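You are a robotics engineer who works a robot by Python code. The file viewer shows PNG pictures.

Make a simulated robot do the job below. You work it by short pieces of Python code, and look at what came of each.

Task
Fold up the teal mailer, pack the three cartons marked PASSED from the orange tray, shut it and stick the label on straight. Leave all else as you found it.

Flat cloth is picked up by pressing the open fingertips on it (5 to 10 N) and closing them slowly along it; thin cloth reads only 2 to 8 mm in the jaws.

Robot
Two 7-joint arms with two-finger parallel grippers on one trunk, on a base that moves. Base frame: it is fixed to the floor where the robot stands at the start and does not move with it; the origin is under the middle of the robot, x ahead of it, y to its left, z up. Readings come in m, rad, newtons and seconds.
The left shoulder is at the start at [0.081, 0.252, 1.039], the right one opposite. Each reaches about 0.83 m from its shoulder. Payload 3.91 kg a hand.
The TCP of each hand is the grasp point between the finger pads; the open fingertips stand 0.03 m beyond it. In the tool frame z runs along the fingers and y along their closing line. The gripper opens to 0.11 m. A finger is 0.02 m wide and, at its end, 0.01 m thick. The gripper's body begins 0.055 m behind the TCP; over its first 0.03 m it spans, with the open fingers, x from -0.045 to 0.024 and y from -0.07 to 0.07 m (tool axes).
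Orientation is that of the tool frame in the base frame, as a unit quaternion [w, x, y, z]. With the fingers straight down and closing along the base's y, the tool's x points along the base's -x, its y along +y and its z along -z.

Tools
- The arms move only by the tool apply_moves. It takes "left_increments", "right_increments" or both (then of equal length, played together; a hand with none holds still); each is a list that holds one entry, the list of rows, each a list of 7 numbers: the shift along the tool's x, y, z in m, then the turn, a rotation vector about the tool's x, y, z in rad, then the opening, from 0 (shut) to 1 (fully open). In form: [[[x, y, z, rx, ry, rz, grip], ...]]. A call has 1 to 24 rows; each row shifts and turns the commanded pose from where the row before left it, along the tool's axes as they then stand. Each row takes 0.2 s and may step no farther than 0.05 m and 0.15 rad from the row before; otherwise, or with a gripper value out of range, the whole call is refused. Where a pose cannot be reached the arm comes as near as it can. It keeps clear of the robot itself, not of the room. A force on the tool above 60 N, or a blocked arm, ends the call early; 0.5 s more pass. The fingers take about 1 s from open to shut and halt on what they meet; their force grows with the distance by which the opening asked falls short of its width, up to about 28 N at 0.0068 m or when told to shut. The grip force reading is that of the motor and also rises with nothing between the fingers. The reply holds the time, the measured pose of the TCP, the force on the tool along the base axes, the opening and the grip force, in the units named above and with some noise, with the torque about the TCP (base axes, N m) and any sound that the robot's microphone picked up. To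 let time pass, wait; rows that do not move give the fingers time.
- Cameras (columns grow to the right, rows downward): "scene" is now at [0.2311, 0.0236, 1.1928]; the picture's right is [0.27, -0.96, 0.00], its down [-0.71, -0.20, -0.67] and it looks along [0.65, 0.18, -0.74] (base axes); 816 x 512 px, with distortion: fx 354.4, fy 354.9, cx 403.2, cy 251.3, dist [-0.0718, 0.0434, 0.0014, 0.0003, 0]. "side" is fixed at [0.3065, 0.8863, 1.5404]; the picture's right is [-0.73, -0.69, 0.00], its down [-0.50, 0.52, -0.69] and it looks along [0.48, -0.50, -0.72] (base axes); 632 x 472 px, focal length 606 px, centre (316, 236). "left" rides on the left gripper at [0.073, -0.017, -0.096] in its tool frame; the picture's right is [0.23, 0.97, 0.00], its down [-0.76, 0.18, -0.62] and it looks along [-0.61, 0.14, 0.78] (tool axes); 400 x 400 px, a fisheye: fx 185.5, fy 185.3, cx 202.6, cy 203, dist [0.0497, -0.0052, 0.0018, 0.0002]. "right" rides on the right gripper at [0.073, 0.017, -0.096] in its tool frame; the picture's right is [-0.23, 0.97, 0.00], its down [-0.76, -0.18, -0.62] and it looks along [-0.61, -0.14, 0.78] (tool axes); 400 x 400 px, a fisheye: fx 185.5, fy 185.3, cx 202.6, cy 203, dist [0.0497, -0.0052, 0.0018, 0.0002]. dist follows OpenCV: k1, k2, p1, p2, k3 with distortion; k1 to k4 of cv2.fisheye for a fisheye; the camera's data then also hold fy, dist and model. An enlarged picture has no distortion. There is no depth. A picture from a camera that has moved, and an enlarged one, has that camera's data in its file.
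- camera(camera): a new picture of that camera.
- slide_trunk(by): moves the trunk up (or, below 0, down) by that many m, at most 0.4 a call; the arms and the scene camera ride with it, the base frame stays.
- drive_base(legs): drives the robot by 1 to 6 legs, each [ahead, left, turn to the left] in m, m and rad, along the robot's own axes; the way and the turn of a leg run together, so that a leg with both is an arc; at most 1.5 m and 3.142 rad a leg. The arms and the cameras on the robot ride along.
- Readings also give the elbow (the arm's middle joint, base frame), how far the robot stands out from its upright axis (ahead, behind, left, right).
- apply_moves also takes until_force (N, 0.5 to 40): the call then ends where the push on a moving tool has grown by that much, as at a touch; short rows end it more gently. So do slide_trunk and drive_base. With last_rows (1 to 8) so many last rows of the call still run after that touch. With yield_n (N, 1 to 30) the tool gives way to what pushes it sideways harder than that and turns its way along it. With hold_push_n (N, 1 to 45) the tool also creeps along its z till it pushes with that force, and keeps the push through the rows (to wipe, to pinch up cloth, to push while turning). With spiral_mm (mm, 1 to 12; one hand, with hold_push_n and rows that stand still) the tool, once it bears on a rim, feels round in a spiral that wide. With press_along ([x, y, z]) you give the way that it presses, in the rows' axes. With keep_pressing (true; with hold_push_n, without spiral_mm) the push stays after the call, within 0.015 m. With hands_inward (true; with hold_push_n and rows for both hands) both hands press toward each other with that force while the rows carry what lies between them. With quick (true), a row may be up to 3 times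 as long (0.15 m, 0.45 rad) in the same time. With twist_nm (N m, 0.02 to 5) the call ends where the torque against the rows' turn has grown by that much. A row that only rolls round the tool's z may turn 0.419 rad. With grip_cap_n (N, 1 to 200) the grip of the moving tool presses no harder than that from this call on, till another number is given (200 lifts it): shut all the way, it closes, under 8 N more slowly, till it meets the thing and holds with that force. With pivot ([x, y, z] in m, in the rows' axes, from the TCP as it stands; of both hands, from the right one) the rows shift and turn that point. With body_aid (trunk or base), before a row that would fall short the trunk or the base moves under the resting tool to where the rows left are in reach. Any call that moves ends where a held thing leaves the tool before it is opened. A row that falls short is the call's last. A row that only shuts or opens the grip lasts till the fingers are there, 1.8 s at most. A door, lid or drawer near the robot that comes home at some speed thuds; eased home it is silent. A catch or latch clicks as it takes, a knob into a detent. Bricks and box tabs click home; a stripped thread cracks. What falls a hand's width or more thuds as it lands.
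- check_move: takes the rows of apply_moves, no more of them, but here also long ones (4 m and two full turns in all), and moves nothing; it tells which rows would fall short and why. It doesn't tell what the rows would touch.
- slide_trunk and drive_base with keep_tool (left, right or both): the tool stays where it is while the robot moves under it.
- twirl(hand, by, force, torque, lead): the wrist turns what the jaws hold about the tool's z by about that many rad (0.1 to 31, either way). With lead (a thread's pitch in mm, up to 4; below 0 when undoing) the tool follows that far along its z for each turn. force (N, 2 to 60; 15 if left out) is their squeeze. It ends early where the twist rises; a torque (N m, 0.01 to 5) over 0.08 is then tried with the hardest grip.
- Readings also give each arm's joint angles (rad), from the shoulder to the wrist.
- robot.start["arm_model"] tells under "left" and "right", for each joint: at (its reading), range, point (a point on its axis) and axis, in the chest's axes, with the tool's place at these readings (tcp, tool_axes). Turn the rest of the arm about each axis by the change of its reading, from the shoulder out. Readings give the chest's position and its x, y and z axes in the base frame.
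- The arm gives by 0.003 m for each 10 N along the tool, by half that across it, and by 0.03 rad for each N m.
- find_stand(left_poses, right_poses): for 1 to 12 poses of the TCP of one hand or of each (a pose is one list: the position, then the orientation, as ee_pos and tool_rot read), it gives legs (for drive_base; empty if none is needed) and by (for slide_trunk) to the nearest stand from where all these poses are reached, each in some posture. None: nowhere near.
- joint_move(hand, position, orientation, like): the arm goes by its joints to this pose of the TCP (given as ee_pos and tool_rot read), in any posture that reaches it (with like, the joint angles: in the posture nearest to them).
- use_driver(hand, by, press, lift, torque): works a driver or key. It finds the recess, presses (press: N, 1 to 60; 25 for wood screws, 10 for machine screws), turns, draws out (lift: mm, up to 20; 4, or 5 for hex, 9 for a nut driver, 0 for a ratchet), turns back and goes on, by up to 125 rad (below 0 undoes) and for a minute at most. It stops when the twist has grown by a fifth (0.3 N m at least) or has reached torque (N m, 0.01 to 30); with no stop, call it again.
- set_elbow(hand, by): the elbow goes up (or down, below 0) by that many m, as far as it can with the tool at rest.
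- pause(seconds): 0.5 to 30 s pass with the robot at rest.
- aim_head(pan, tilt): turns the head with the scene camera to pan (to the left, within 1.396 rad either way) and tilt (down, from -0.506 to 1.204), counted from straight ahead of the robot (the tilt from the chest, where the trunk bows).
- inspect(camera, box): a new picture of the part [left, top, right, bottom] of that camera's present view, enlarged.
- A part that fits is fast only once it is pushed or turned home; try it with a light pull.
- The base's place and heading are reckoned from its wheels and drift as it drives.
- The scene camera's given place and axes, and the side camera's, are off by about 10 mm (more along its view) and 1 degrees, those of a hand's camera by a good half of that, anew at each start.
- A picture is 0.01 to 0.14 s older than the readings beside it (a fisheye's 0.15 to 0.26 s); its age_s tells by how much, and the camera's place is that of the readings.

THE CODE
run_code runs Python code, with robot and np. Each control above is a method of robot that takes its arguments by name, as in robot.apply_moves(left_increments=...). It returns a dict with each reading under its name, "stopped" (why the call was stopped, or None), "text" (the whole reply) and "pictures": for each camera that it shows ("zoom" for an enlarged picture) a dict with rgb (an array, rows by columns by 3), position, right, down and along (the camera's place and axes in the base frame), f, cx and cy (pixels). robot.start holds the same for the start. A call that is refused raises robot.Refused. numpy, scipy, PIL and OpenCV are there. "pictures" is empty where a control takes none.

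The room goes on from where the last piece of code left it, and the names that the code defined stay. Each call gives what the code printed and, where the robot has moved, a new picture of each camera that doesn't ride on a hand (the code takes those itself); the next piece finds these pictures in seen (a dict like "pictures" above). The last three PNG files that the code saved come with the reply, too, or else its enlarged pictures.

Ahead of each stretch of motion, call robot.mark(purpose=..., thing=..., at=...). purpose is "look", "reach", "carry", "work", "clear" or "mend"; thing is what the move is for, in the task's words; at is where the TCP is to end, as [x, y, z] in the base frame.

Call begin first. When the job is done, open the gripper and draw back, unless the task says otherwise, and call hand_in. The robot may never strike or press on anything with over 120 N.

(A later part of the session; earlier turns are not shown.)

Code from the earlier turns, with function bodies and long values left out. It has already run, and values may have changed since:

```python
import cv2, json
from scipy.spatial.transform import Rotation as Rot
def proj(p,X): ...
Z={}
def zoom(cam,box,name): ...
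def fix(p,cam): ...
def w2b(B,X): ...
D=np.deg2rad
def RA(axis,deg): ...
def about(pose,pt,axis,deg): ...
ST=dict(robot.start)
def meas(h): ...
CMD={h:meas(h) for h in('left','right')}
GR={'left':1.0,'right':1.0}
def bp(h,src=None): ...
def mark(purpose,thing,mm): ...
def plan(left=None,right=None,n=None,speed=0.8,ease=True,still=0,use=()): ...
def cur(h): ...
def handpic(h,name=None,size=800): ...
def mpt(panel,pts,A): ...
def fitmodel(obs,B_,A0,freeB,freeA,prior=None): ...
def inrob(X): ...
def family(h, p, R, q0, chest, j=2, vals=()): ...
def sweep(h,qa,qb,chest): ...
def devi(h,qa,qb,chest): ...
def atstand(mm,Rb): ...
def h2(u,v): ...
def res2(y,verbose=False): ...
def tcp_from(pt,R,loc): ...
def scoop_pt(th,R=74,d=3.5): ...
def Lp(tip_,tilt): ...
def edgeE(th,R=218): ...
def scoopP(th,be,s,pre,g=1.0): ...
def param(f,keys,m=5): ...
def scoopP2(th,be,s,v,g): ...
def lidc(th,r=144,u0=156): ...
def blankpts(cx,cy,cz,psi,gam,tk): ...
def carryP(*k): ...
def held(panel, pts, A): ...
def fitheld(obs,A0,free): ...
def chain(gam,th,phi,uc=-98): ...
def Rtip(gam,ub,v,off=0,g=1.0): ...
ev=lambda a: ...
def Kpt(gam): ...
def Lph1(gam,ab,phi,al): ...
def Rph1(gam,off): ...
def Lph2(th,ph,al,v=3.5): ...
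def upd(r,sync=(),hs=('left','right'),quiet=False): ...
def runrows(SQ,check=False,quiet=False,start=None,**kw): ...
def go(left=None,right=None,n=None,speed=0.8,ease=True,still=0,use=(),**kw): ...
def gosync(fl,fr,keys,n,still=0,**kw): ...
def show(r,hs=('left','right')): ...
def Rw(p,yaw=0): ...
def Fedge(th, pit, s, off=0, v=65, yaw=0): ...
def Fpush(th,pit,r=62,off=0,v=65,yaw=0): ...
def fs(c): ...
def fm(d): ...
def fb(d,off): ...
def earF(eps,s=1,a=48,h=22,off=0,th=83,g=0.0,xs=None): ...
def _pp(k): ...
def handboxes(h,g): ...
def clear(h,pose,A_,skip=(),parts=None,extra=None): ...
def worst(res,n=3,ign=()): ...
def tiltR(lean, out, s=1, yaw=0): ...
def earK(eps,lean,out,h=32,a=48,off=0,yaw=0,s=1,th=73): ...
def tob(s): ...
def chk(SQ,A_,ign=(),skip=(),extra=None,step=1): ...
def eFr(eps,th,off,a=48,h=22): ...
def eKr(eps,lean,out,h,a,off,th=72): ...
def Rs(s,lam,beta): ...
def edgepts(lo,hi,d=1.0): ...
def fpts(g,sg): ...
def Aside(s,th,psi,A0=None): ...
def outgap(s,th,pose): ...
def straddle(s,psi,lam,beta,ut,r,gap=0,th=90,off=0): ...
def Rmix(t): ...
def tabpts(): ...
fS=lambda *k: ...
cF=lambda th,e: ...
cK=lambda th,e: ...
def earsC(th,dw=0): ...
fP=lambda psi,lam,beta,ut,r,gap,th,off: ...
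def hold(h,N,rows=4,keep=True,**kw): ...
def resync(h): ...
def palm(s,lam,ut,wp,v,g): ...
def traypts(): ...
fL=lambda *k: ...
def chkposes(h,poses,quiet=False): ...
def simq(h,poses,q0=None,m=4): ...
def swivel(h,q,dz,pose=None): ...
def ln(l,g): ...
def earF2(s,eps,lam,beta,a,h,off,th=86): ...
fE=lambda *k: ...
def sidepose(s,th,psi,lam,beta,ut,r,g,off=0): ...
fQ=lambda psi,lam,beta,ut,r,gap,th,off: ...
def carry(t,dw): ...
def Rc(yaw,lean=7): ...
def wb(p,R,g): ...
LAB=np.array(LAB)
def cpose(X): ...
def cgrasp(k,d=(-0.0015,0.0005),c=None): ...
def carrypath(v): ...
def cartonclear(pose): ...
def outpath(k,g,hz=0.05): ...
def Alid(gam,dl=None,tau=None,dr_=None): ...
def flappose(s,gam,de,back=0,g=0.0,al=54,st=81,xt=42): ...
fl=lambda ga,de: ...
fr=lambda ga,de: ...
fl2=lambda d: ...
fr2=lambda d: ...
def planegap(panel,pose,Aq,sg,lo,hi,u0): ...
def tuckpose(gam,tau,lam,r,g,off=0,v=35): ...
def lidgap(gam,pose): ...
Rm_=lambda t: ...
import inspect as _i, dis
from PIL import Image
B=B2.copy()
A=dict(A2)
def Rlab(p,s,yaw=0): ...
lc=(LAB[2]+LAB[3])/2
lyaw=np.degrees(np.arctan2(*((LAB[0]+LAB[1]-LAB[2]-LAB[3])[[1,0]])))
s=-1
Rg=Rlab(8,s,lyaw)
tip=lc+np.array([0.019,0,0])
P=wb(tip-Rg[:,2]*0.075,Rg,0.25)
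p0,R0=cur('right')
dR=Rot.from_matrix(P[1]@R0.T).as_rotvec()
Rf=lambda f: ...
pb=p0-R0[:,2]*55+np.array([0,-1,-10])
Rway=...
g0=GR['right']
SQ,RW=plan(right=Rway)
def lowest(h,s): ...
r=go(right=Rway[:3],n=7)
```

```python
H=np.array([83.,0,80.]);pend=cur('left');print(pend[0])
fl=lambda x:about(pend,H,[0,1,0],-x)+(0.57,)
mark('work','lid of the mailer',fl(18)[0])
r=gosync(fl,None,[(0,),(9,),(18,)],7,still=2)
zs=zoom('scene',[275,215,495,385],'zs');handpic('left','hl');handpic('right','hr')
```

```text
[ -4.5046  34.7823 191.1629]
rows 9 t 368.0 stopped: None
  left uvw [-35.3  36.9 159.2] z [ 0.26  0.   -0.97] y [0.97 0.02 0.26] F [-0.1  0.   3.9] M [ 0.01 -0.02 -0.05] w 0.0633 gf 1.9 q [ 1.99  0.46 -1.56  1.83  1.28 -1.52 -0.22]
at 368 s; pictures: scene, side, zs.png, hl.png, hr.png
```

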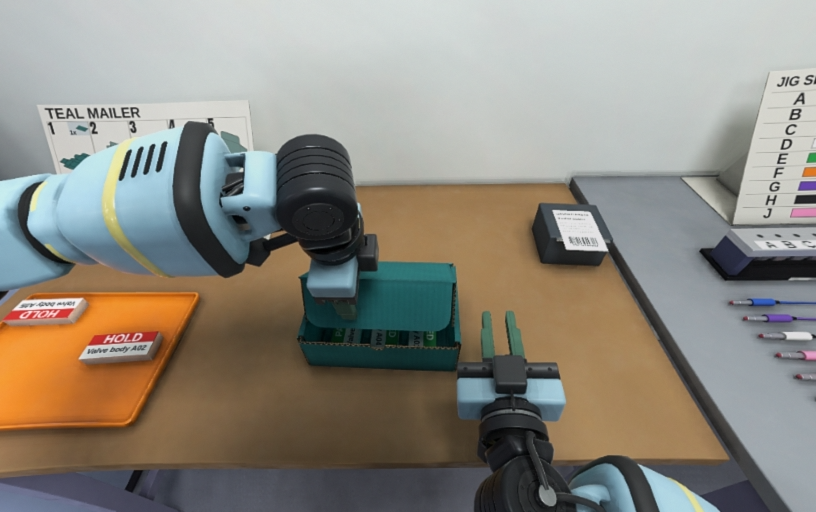

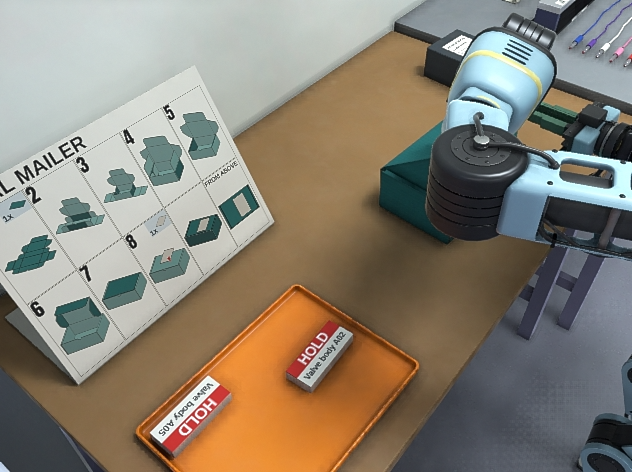

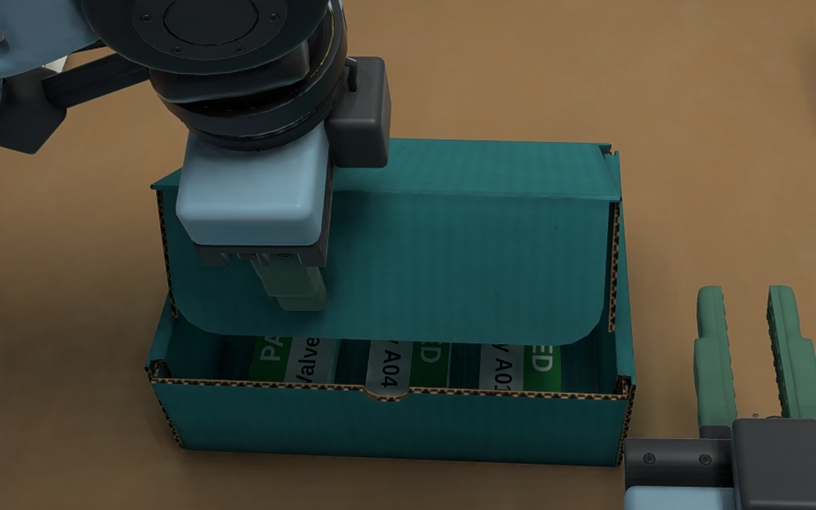

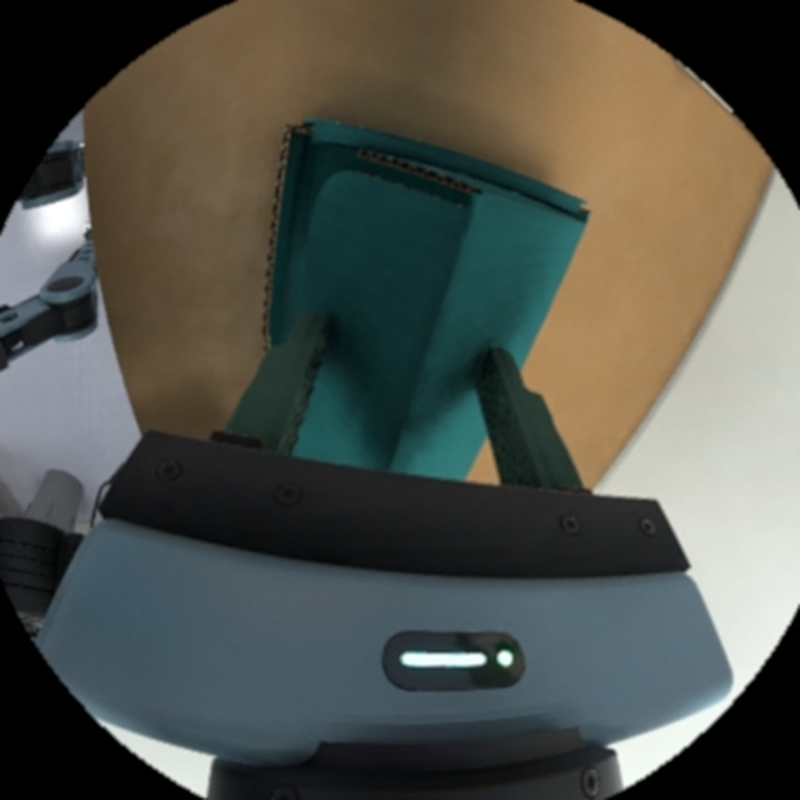

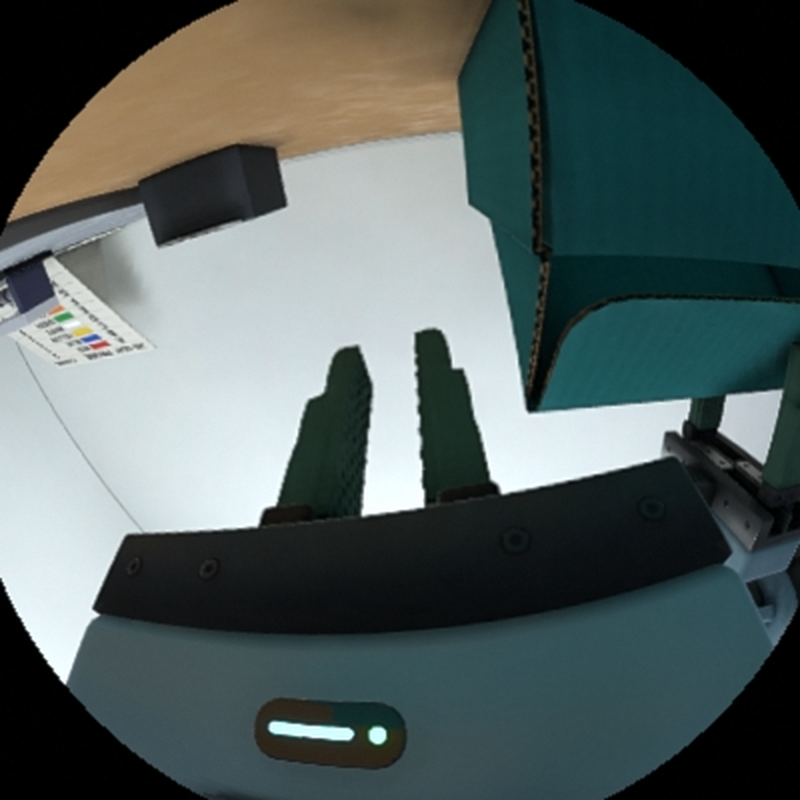

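```python
ps=fix(zs,'scene');pr=fix(h2('right') if callable(globals().get('h2')) and False else Z['hr'],'right');pl=fix(Z['hl'],'left')
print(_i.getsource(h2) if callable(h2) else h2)
obs=[(ps,'lid',(300,105,-3),(151,186)),(ps,'lid',(300,-105,-3),(621,198)),(ps,'F',(-155,113,-1.5),(150,380)),(ps,'F',(-155,-113,-1.5),(632,397)),(ps,'F',(-144,0,-1.5),(388,397)),(ps,'F',(-75,113,-3),(182,448)),(ps,'F',(-75,-113,-3),(618,465)),
(ps,'tuck',(375,80,-3),(219,335)),(ps,'tuck',(375,-80,-3),(562,344)),
(pr,'tuck',(375,-80,-1.5),(626/2,298/2)),(pr,'F',(-155,-113,-1.5),(543/2,253/2)),(pr,'lid',(300,-105,-3),(529/2,411/2)),
(pl,'tuck',(357,100,-3),(350/2,171/2)),(pl,'F',(-155,113,-1.5),(288/2,127/2)),(pl,'lid',(300,105,-3),(482/2,190/2))]
B2,A2=fitmodel(obs,B,Alid(35,None,99),[0,1,2],['K','lid','tuck','F'],prior=5)
print('gam',180-A2['K']-A2['lid'],(w2b(B,np.r_[B2[:2],B2[3]])*1000).round(1),np.degrees(B2[2]-B[2]))
print('tip',mpt('tuck',[(375,0,-3)],A2),'wall',mpt('F',[(-155,0,0)],A2),'hinge',mpt('lid',[(156,0,-1.4)],A2))
pL=cur('left');tipr=pL[0]+pL[1]@np.array([0,55*0.57+5,30]);print(tipr,np.linalg.norm((tipr-H)[[0,2]]),lidgap(180-A2['K']-A2['lid'],pL+(0.57,)))
```

```text
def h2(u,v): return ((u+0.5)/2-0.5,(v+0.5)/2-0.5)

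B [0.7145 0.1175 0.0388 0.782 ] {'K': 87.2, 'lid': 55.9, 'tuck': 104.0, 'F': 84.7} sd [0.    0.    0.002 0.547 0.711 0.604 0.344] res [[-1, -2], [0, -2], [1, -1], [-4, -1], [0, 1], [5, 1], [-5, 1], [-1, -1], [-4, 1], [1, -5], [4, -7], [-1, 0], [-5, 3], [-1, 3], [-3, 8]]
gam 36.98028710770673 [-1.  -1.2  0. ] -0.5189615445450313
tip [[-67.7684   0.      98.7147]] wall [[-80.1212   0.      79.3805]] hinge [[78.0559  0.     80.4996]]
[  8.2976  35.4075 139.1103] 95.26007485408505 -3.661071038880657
at 368 s; pictures: none, as the robot has not moved
```

```python
Tr=tipr.copy();Rcur=pL[1].copy()
def fclose(x,lean,g):
    T=about((Tr,np.eye(3)),H,[0,1,0],-(x-18))[0];R=RA([0,1,0],-(lean-15))@Rcur
    return (T-R@np.array([0,55*g+5,30]),R,g)
KC=[(18,15,0.57),(23,20,0.57),(28,24.5,0.57),(34,18,0.62),(41,7,0.70),(47,-1,0.77),(51,-3,0.8)]
for k in KC:
    p=fclose(*k);gq=36.5-(k[0]-18);Aq=Alid(gq,None,99 if k[0]<29 else 85)
    print(k,p[0].round(1),'gam',gq,'lidgap',round(lidgap(gq,p),1),worst(clear('left',p,Aq),4),mpt('tuck',[(375,0,-3)],Aq).round(0))
chkposes('left',[fclose(*k) for k in KC[1:]])
```

```text
(18, 15, 0.57) [-34.6  34.8 158.7] gam 36.5 lidgap -2.8 [('lid/f+', 0), ('tuck/f-', 1), ('lid/f+2', 13), ('tuck/f-2', 17)] [[-68.   0. 100.]]
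(23, 20, 0.57) [-41.   34.8 148.1] gam 31.5 lidgap -2.8 [('lid/f+', 0), ('tuck/f-', 1), ('lid/f+2', 13), ('tuck/f-2', 17)] [[-70.   0.  87.]]
(28, 24.5, 0.57) [-46.3  34.8 137.5] gam 26.5 lidgap -2.8 [('lid/f+', 0), ('tuck/f-', 1), ('lid/f+2', 13), ('F/f-', 16)] [[-70.   0.  73.]]
(34, 18, 0.62) [-51.6  34.7 132.7] gam 20.5 lidgap -1.9 [('lid/f+', 0), ('tuck/f-', 4), ('F/f-', 10), ('lid/f+2', 18)] [[-85.   0.  63.]]
(41, 7, 0.7) [-55.7  34.7 129.7] gam 13.5 lidgap -0.5 [('lid/f+', 1), ('F/f-', 16), ('lid/f+2', 23), ('tuck/f-', 25)] [[-82.   0.  43.]]
(47, -1, 0.77) [-57.8  34.6 126.3] gam 7.5 lidgap 0.8 [('lid/f+', 1), ('F/f-', 24), ('lid/f+2', 26), ('tuck/f-', 38)] [[-77.   0.  26.]]
(51, -3, 0.8) [-59.2  34.6 121.4] gam 3.5 lidgap 1.3 [('lid/f+', 1), ('F/f-', 25), ('lid/f+2', 26), ('tuck/f+', 42)] [[-73.   0.  15.]]
every row is in reach
at 368 s; pictures: scene, side
```

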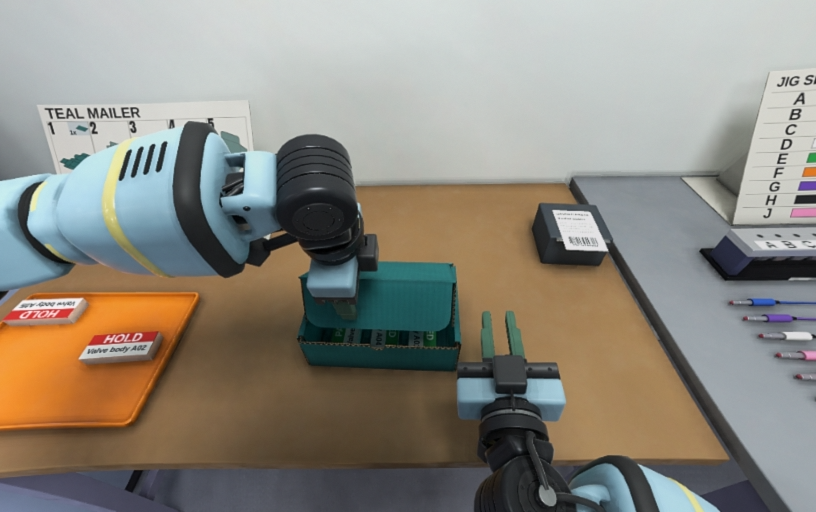

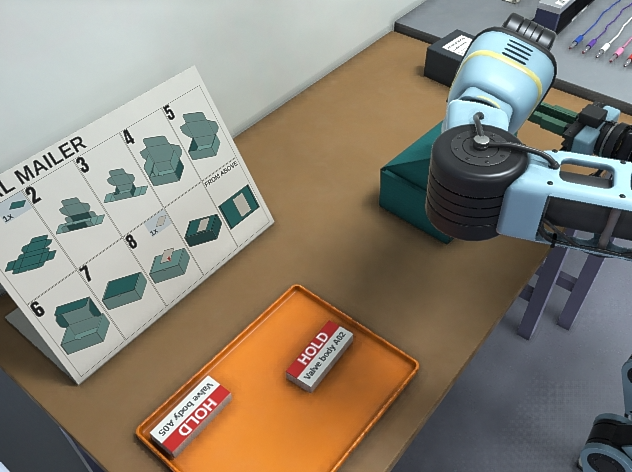

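```python
mark('work','lid of the mailer',fclose(30,25,0.57)[0])
r=gosync(fclose,None,[(18,15,0.57),(24,21,0.57),(30,25,0.57)],5,still=2)
zs=zoom('scene',[275,215,495,385],'zs');handpic('left','hl');handpic('right','hr')
```

```text
rows 7 t 369.5 stopped: None
  left uvw [-48.   36.8 135.9] z [ 0.42  0.   -0.91] y [0.91 0.01 0.42] F [-1.9  0.4  2.6] M [ 0.04 -0.06 -0.01] w 0.0636 gf 2.2 q [ 1.97  0.49 -1.65  1.99  1.03 -1.46 -0.05]
at 370 s; pictures: scene, side, zs.png, hl.png, hr.png
```

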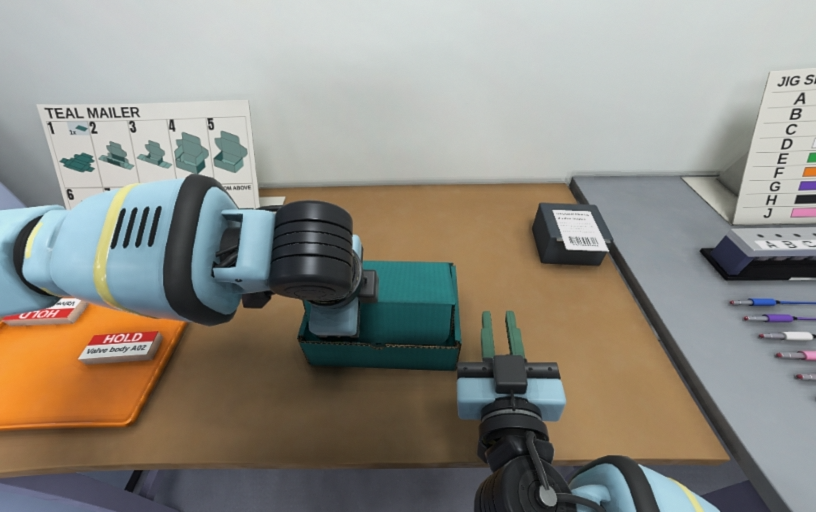

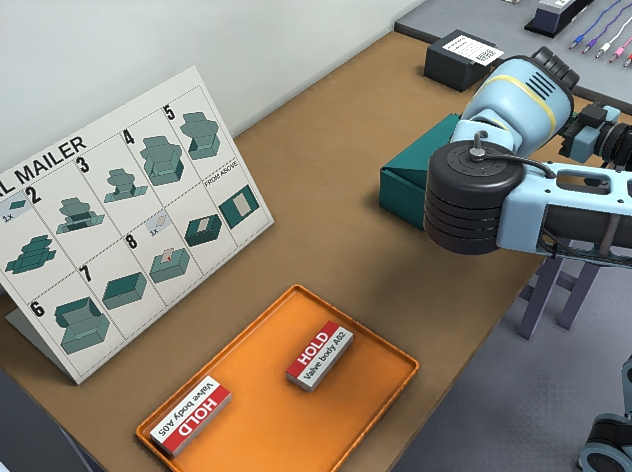

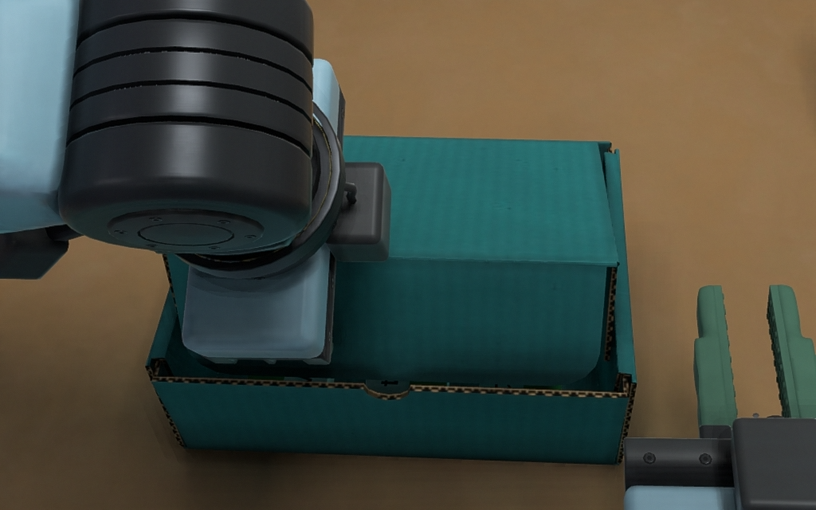

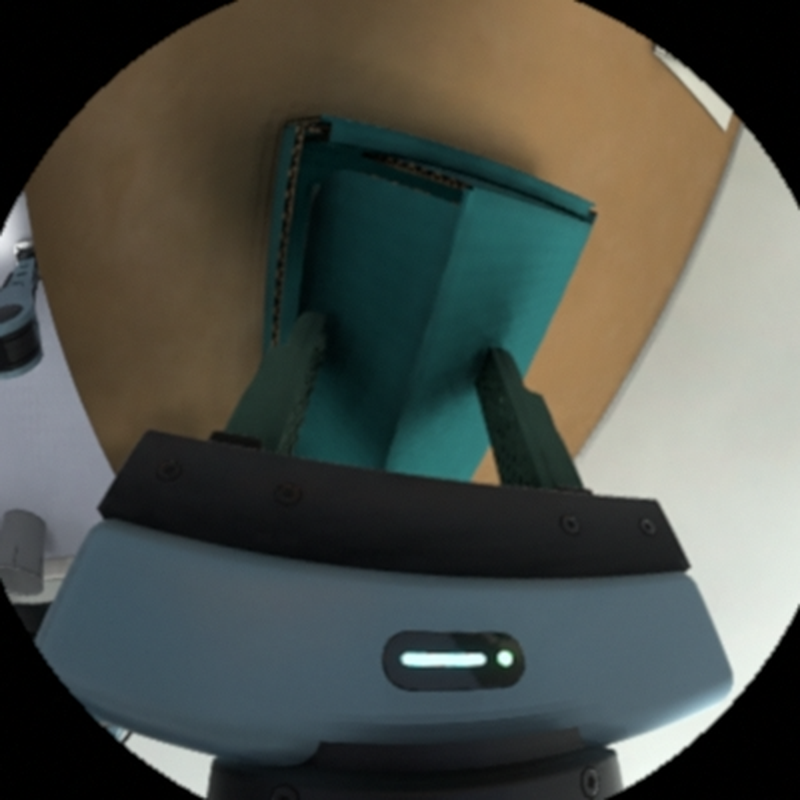

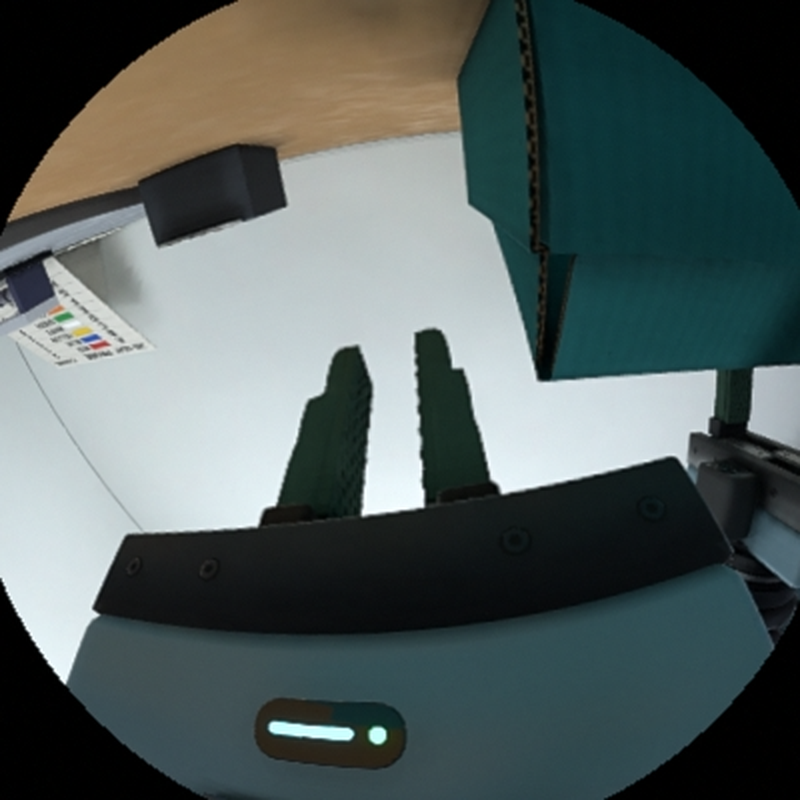

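```python
KC2=[(30,25,0.57),(35,18,0.62),(41,7,0.70),(47,-1,0.77),(52,-4,0.8),(56,-4,0.8),(60,-4,0.8)]
mark('work','lid of the mailer',fclose(56,-4,0.8)[0])
r=gosync(fclose,None,KC2,16,until_force=7)
print(r['text'][:300])
zs=zoom('scene',[275,215,495,385],'zs');handpic('left','hl');handpic('right','hr')
```

```text
rows 16 t 373.3 stopped: stopped in row 16 (left hand): the force on the tool changed by as much as was asked; the commanded pose now lies on the row's line, as far along as the tool got
  left uvw [-58.8  36.5 110.6] z [-0.06  0.   -1.  ] y [ 1.    0.02 -0.06] F [ 1.4 -0.5  2.8] M [ 0.02 -0.12  0.03] w 0.0879 gf 0.1 q [ 1.92  0.41 -1.57  1.67  1.51 -1.55 -0.34]
t: 373.3
left_ee_pos: [0.655, 0.1524, 0.8926]
left_tool_rot: [-0.021, 0.683, 0.73, -0.021]
left_force: [1.4, -0.4, 2.8]
left_moment: [0.03, -0.12, 0.03]
left_gripper_width: 0.0879
left_finger_force: 0.1
left_joint angles: [1.918, 0.414, -1.574, 1.672, 1.513, -1.552, -0.335]
left_elbow: [0.5194, 0.42
at 373 s; pictures: scene, side, zs.png, hl.png, hr.png
```

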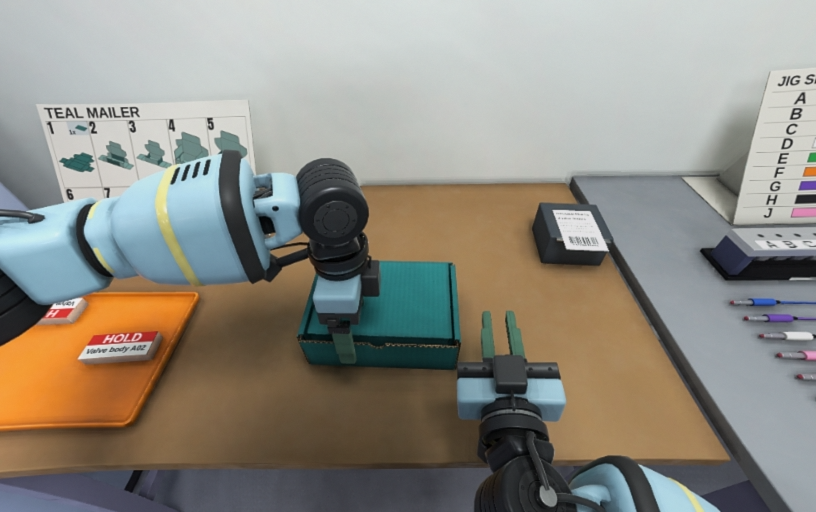

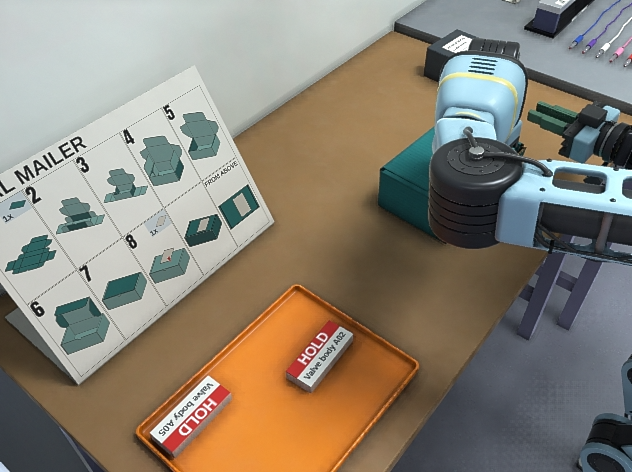

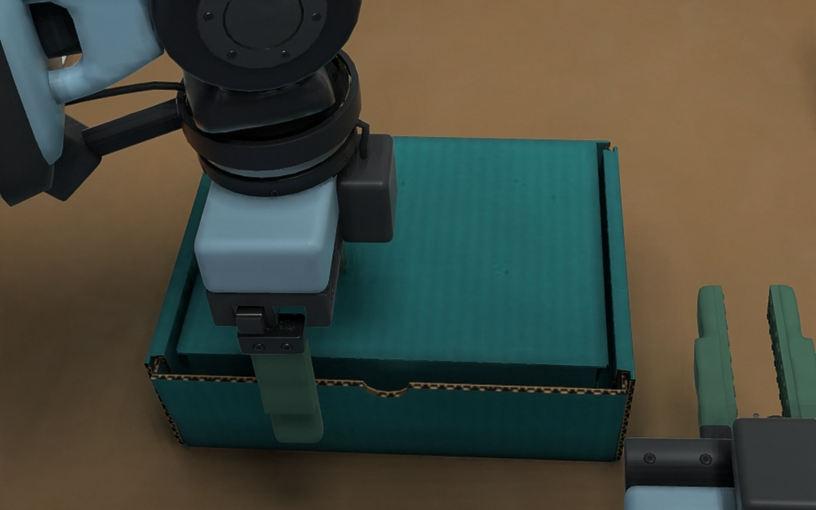

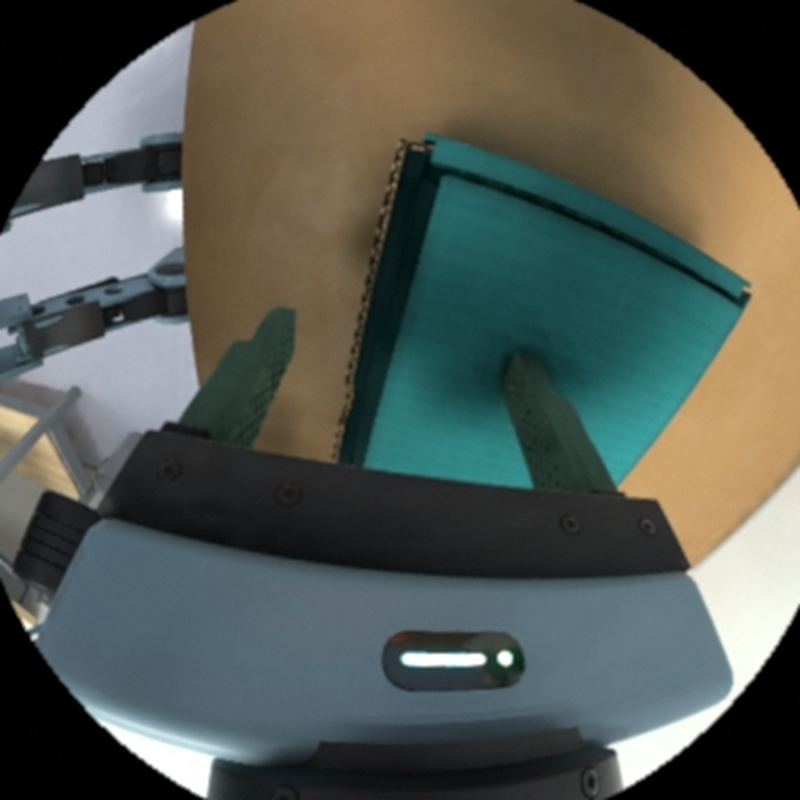

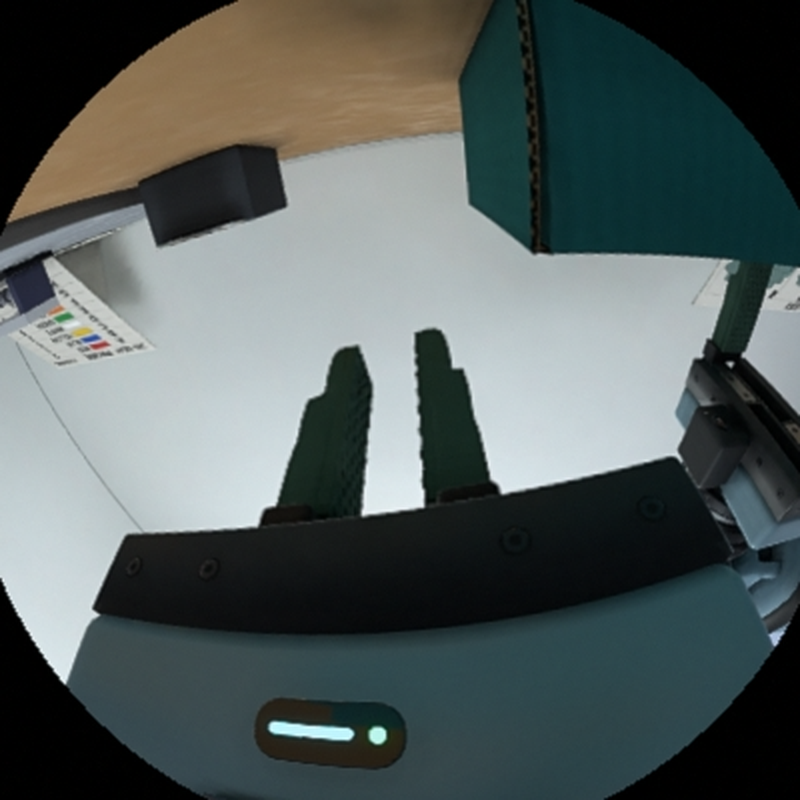

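```python
resync('left');pl0,Rl0=cur('left');RL=tiltR(0,0)
Lw2=[(pl0+np.array([0,0,22]),Rl0,0.78),((-25,60,160),RL,0.5),((40,85,168),RL,0.1)]
Rw2=[((-50,-285,122),Rf(0.68),0.22),((20,-350,98),Rf(0.97),0.25),P]
SQ,RW=plan(left=Lw2,right=Rw2)
runrows(SQ,check=True);chk({'left':SQ['left']},Alid(-1,None,85),step=3)
print([round((lowest('right',s_)-0.778)*1000) for s_ in SQ['right']])
mark('reach','label',P[0])
r=runrows(SQ)
zs=zoom('scene',[275,215,495,385],'zs');handpic('left','hl');handpic('right','hr')
```

```text
rows 17 step 0.67 every row is in reach
l 0 [-58.  36. 115.] 0.79 [('lid/f+', 3), ('F/f-', 22), ('lid/f+2', 27)]
l 3 [-55.  39. 141.] 0.71 [('lid/f+', 29), ('F/f-', 34), ('tuck/f-', 48)]
l 6 [-34.  55. 157.] 0.56 [('lid/f+', 46), ('F/f-', 47), ('lid/f-', 48)]
l 9 [-12.  67. 163.] 0.41 [('lid/f+', 52), ('lid/f-', 53), ('tuck/f-', 56)]
l 12 [ 12.  76. 167.] 0.26 [('lid/f+', 56), ('lid/f-', 56), ('dL/f+', 59)]
l 15 [ 37.  84. 168.] 0.12 [('lid/f+', 57), ('lid/f-', 57), ('dL/f+', 58)]
l 16 [ 40.  85. 168.] 0.1 [('lid/f+', 57), ('lid/f-', 57), ('dL/f+', 58)]
[25, 24, 24, 25, 27, 30, 34, 40, 46, 53, 58, 56, 51, 46, 40, 32, 29]
rows 17 t 377.8 stopped: None
  left uvw [ 40.2  84.3 169.4] z [-0.01  0.   -1.  ] y [ 1.    0.   -0.01] F [-0.3  0.6 -0.9] M [ 0.01 -0.01 -0.02] w 0.0111 gf 0.1 q [ 2.01  0.38 -1.52  1.31  1.54 -1.62 -0.68]
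  right uvw [  67.8 -358.2   82.5] z [ 0.99 -0.05 -0.14] y [-0.14  0.02 -0.99] F [ 0.5  0.2 -0.7] M [-0.04 -0.04  0.03] w 0.0273 gf 0.1 q [ 1.25  1.   -1.35  1.87 -0.57 -0.98  0.27]
at 378 s; pictures: scene, side, zs.png, hl.png, hr.png
```

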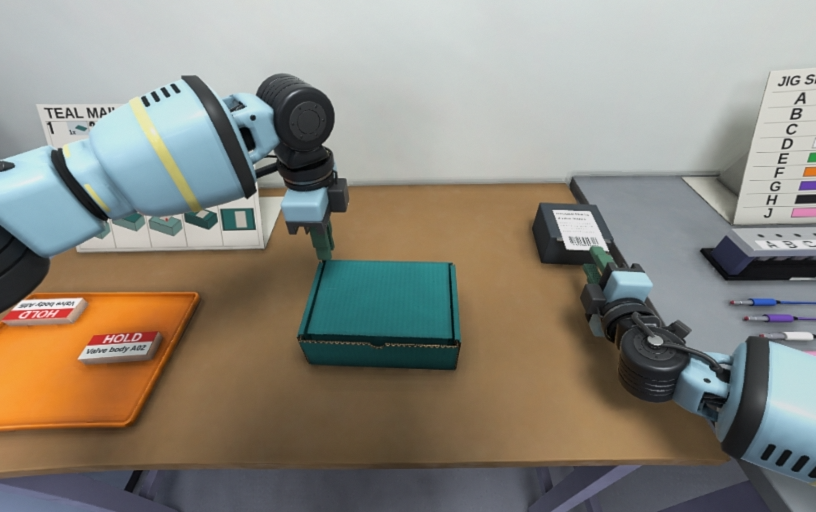

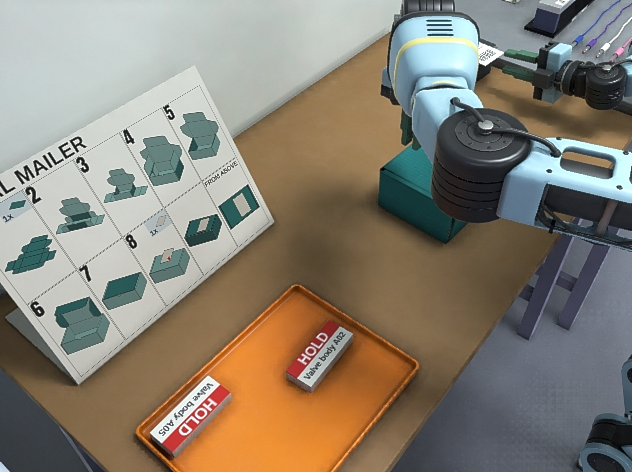

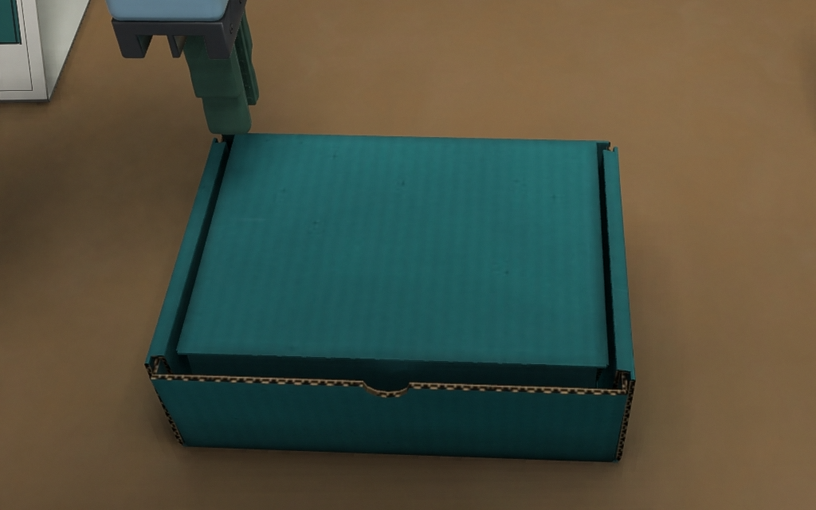

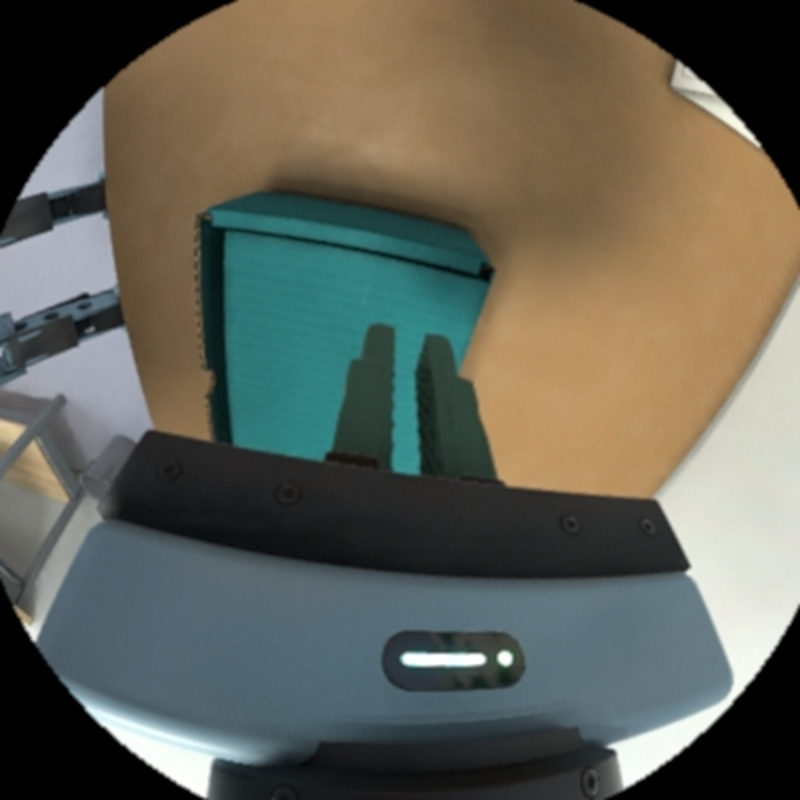

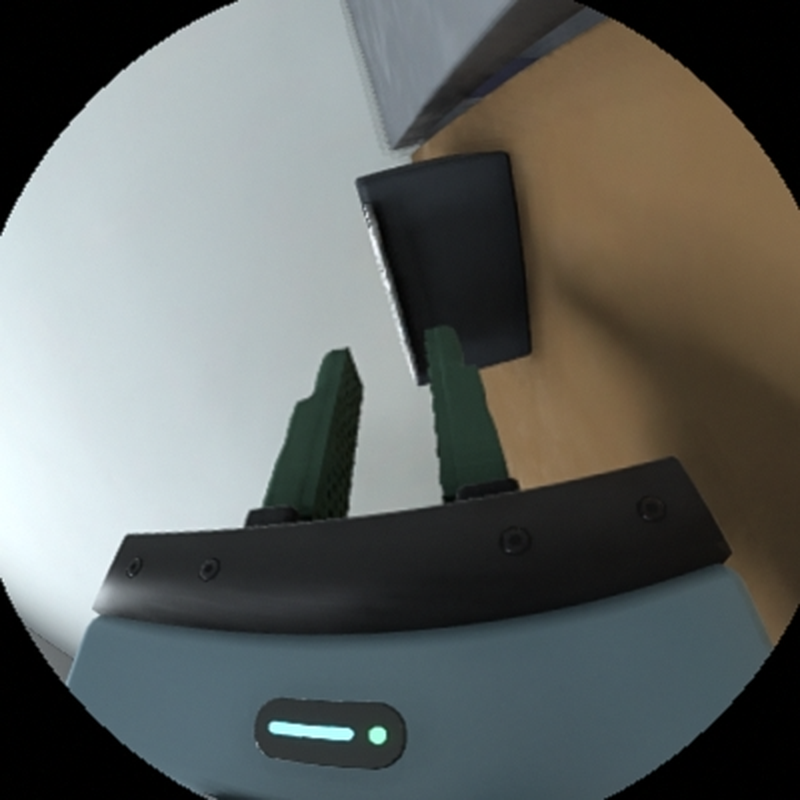

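```python
zr=zoom('right',[150,75,260,205],'zr');zd=zoom('side',[440,10,580,100],'zd');za=zoom('scene',[530,195,650,305],'za')
pr=fix(zr,'right');print(pr['position'],meas('right')[0])
def mk(p,pts,name,sc=1,col=(255,0,0)):
    im=np.ascontiguousarray(cv2.resize(np.asarray(p['rgb']).astype(np.uint8),None,fx=sc,fy=sc,interpolation=cv2.INTER_CUBIC))
    for uv in proj(p,np.array(pts)): cv2.circle(im,tuple((((uv+0.5)*sc-0.5)*16).astype(int).tolist()),3*16,col,1,cv2.LINE_AA,4)
    Image.fromarray(im).save(name+'.png')
pR,RR=meas('right');g=ST['right_gripper_width']/2
tips=[pR+RR@np.array([x,y,0.03]) for x in(-0.01,0.01) for y in(-g,g)]
mk(pr,list(LAB)+tips,'zr',2);mk(fix(zd,'side'),list(LAB)+tips,'zd',1.5);mk(fix(za,'scene'),list(LAB)+tips,'za',1.5)
```

```text
[ 0.7087 -0.3032  0.8584] [ 0.8003 -0.2358  0.8645]
at 378 s; pictures: zr.png, zd.png, za.png
```

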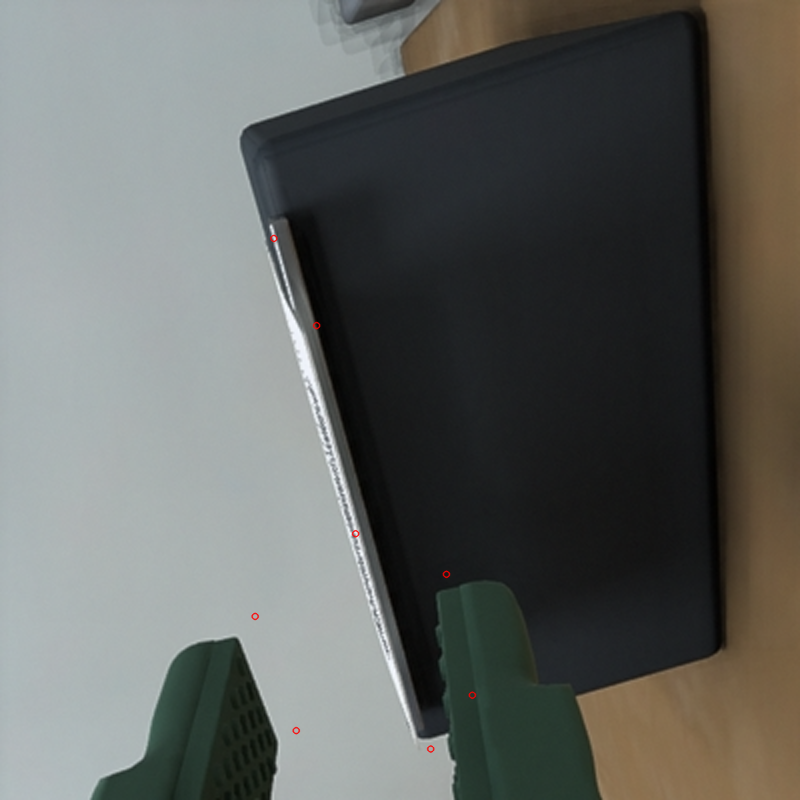

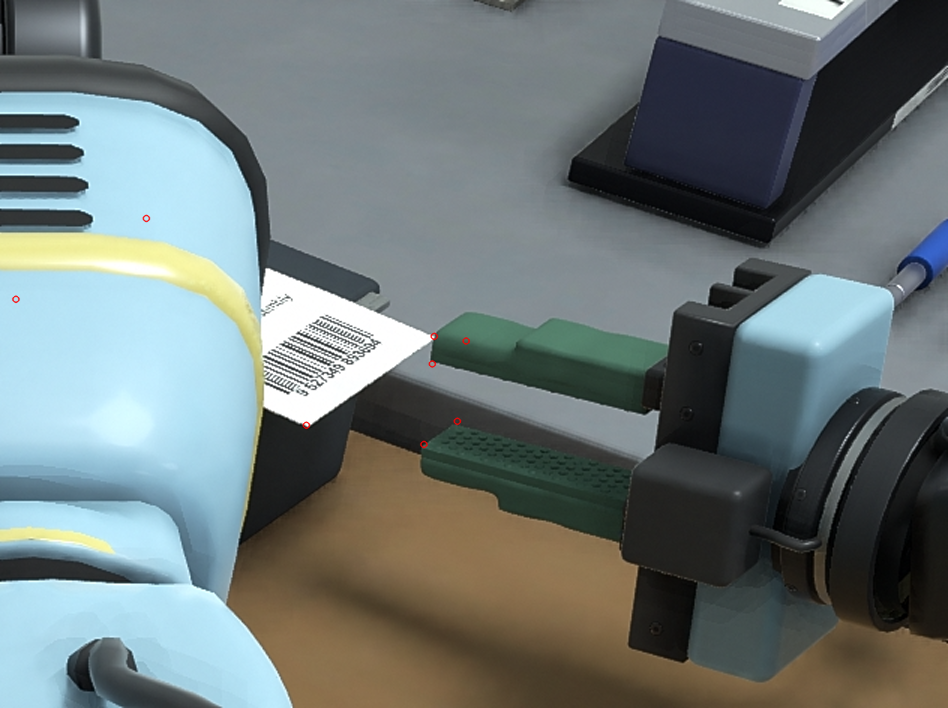

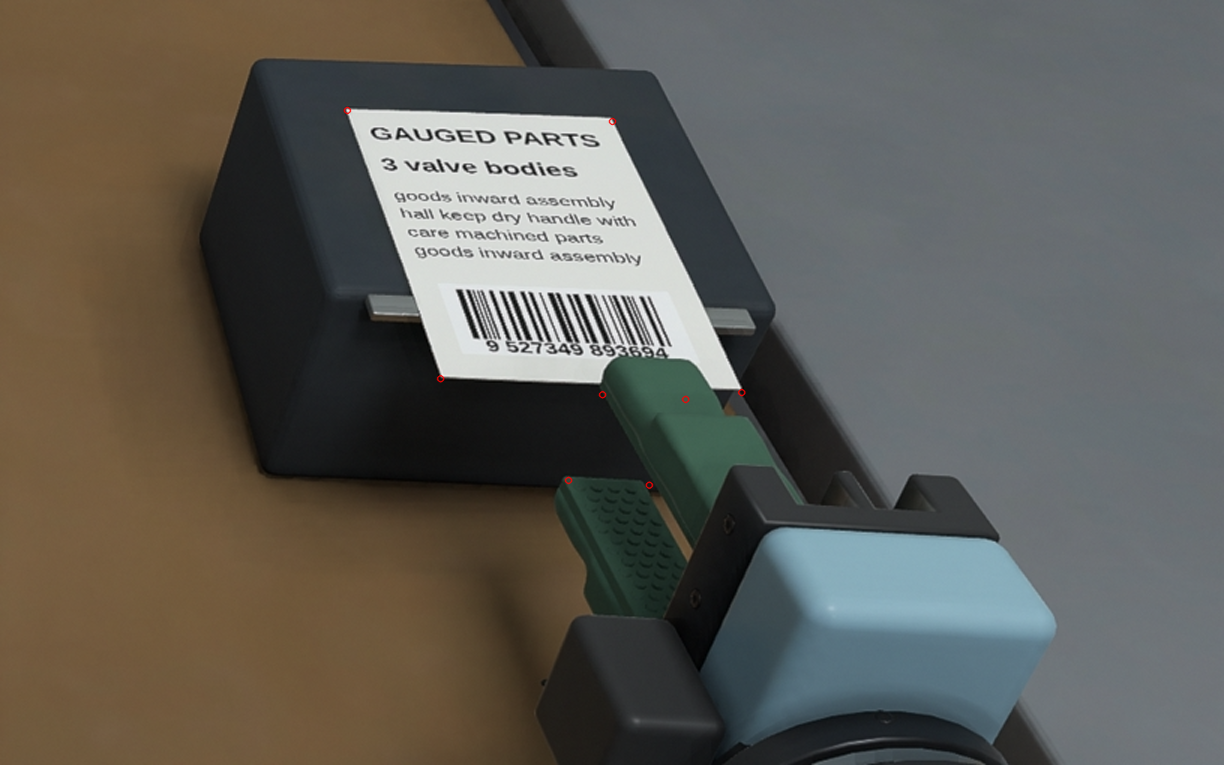

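```python
Rg=Rlab(4,-1,lyaw);tip=np.array([lc[0]+0.019,lc[1],0.8545]);G=wb(tip-Rg[:,2]*0.03,Rg,0.2)
mark('reach','label',G[0])
r=go(right=[G],n=6,still=1)
zr=zoom('right',[150,100,270,250],'zr');zd=zoom('side',[440,10,580,100],'zd');za=zoom('scene',[530,195,650,305],'za')
print(meas('right')[0],tip-Rg[:,2]*0.03)
```

```text
rows 7 t 379.4 stopped: None
  right uvw [ 114.6 -360.4   76.5] z [ 1.   -0.05 -0.07] y [-0.07  0.01 -1.  ] F [ 0.4 -0.1 -0.2] M [0.   0.   0.05] w 0.0234 gf 0.0 q [ 1.25  0.89 -1.31  1.65 -0.69 -0.89  0.36]
[ 0.8472 -0.2357  0.8585] [ 0.8454 -0.2368  0.8566]
at 379 s; pictures: scene, side, zr.png, zd.png, za.png
```

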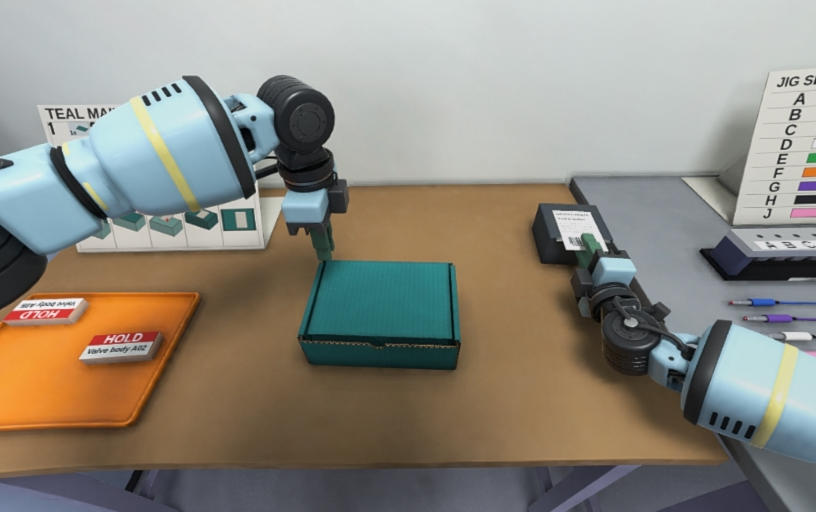

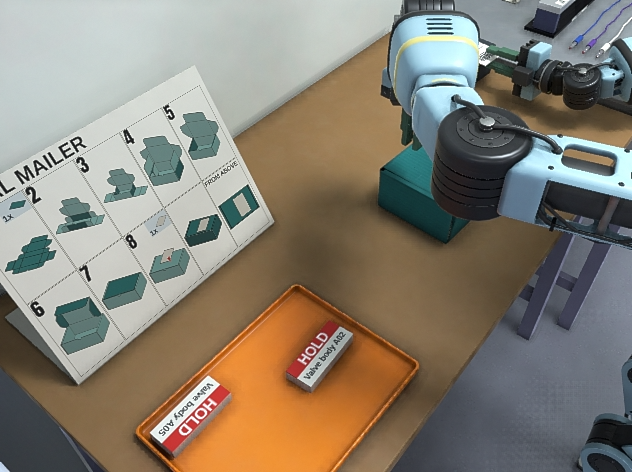

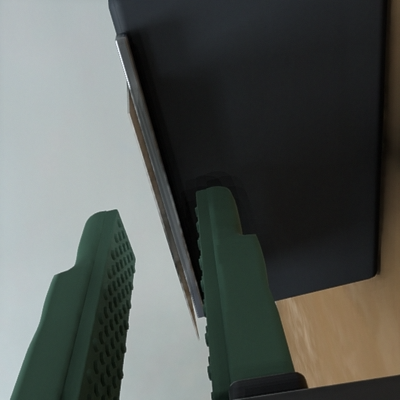

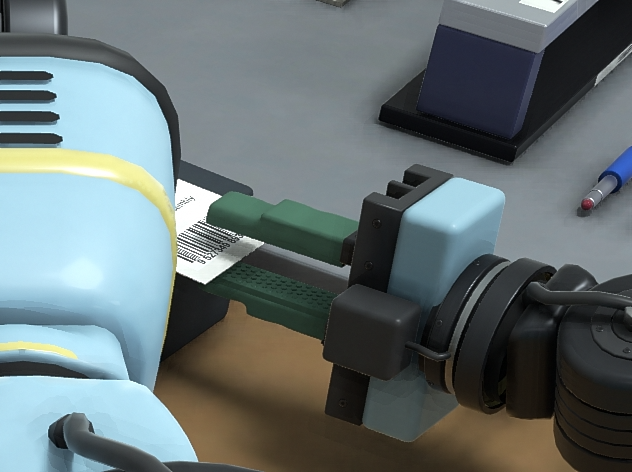

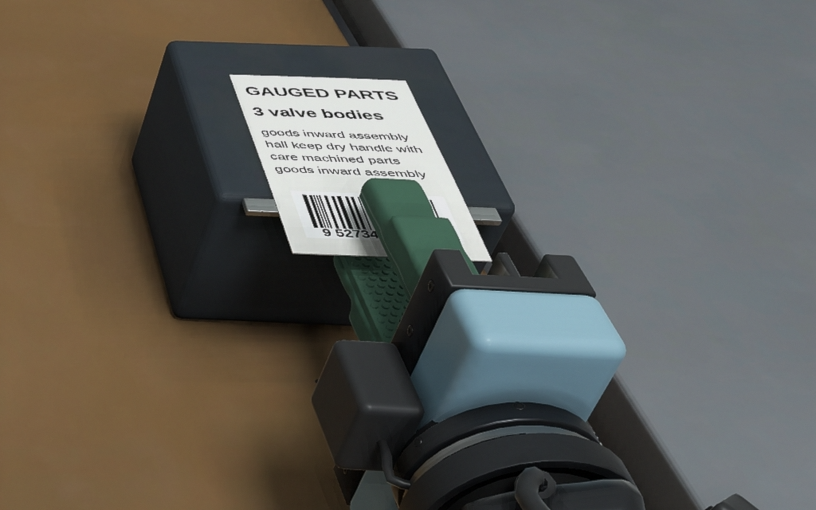

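```python
r=robot.apply_moves(right_increments=[[[0,0.0005,-0.0005,0,0,0,0.08],[0,0,0,0,0,0,0.0],[0,0,0,0,0,0,0.0],[0,0,0,0,0,0,0.0]]],grip_cap_n=200);upd(r,hs=('right',));GR['right']=0.0
pc,Rc_=CMD['right'];CMD['right']=(pc+Rc_@np.array([0,0.0005,-0.0005]),Rc_)
zr=zoom('right',[150,100,270,250],'zr');zd=zoom('side',[440,10,580,100],'zd');za=zoom('scene',[530,195,650,305],'za')
```

```text
t 380.5 stopped: None
  right uvw [ 112.2 -359.6   77.7] z [ 1.   -0.05 -0.07] y [-0.07  0.01 -1.  ] F [0.1 0.4 2.3] M [-0.05 -0.14  0.01] w 0.0003 gf 27.3 q [ 1.25  0.89 -1.31  1.66 -0.7  -0.89  0.36]
at 381 s; pictures: scene, side, zr.png, zd.png, za.png
```

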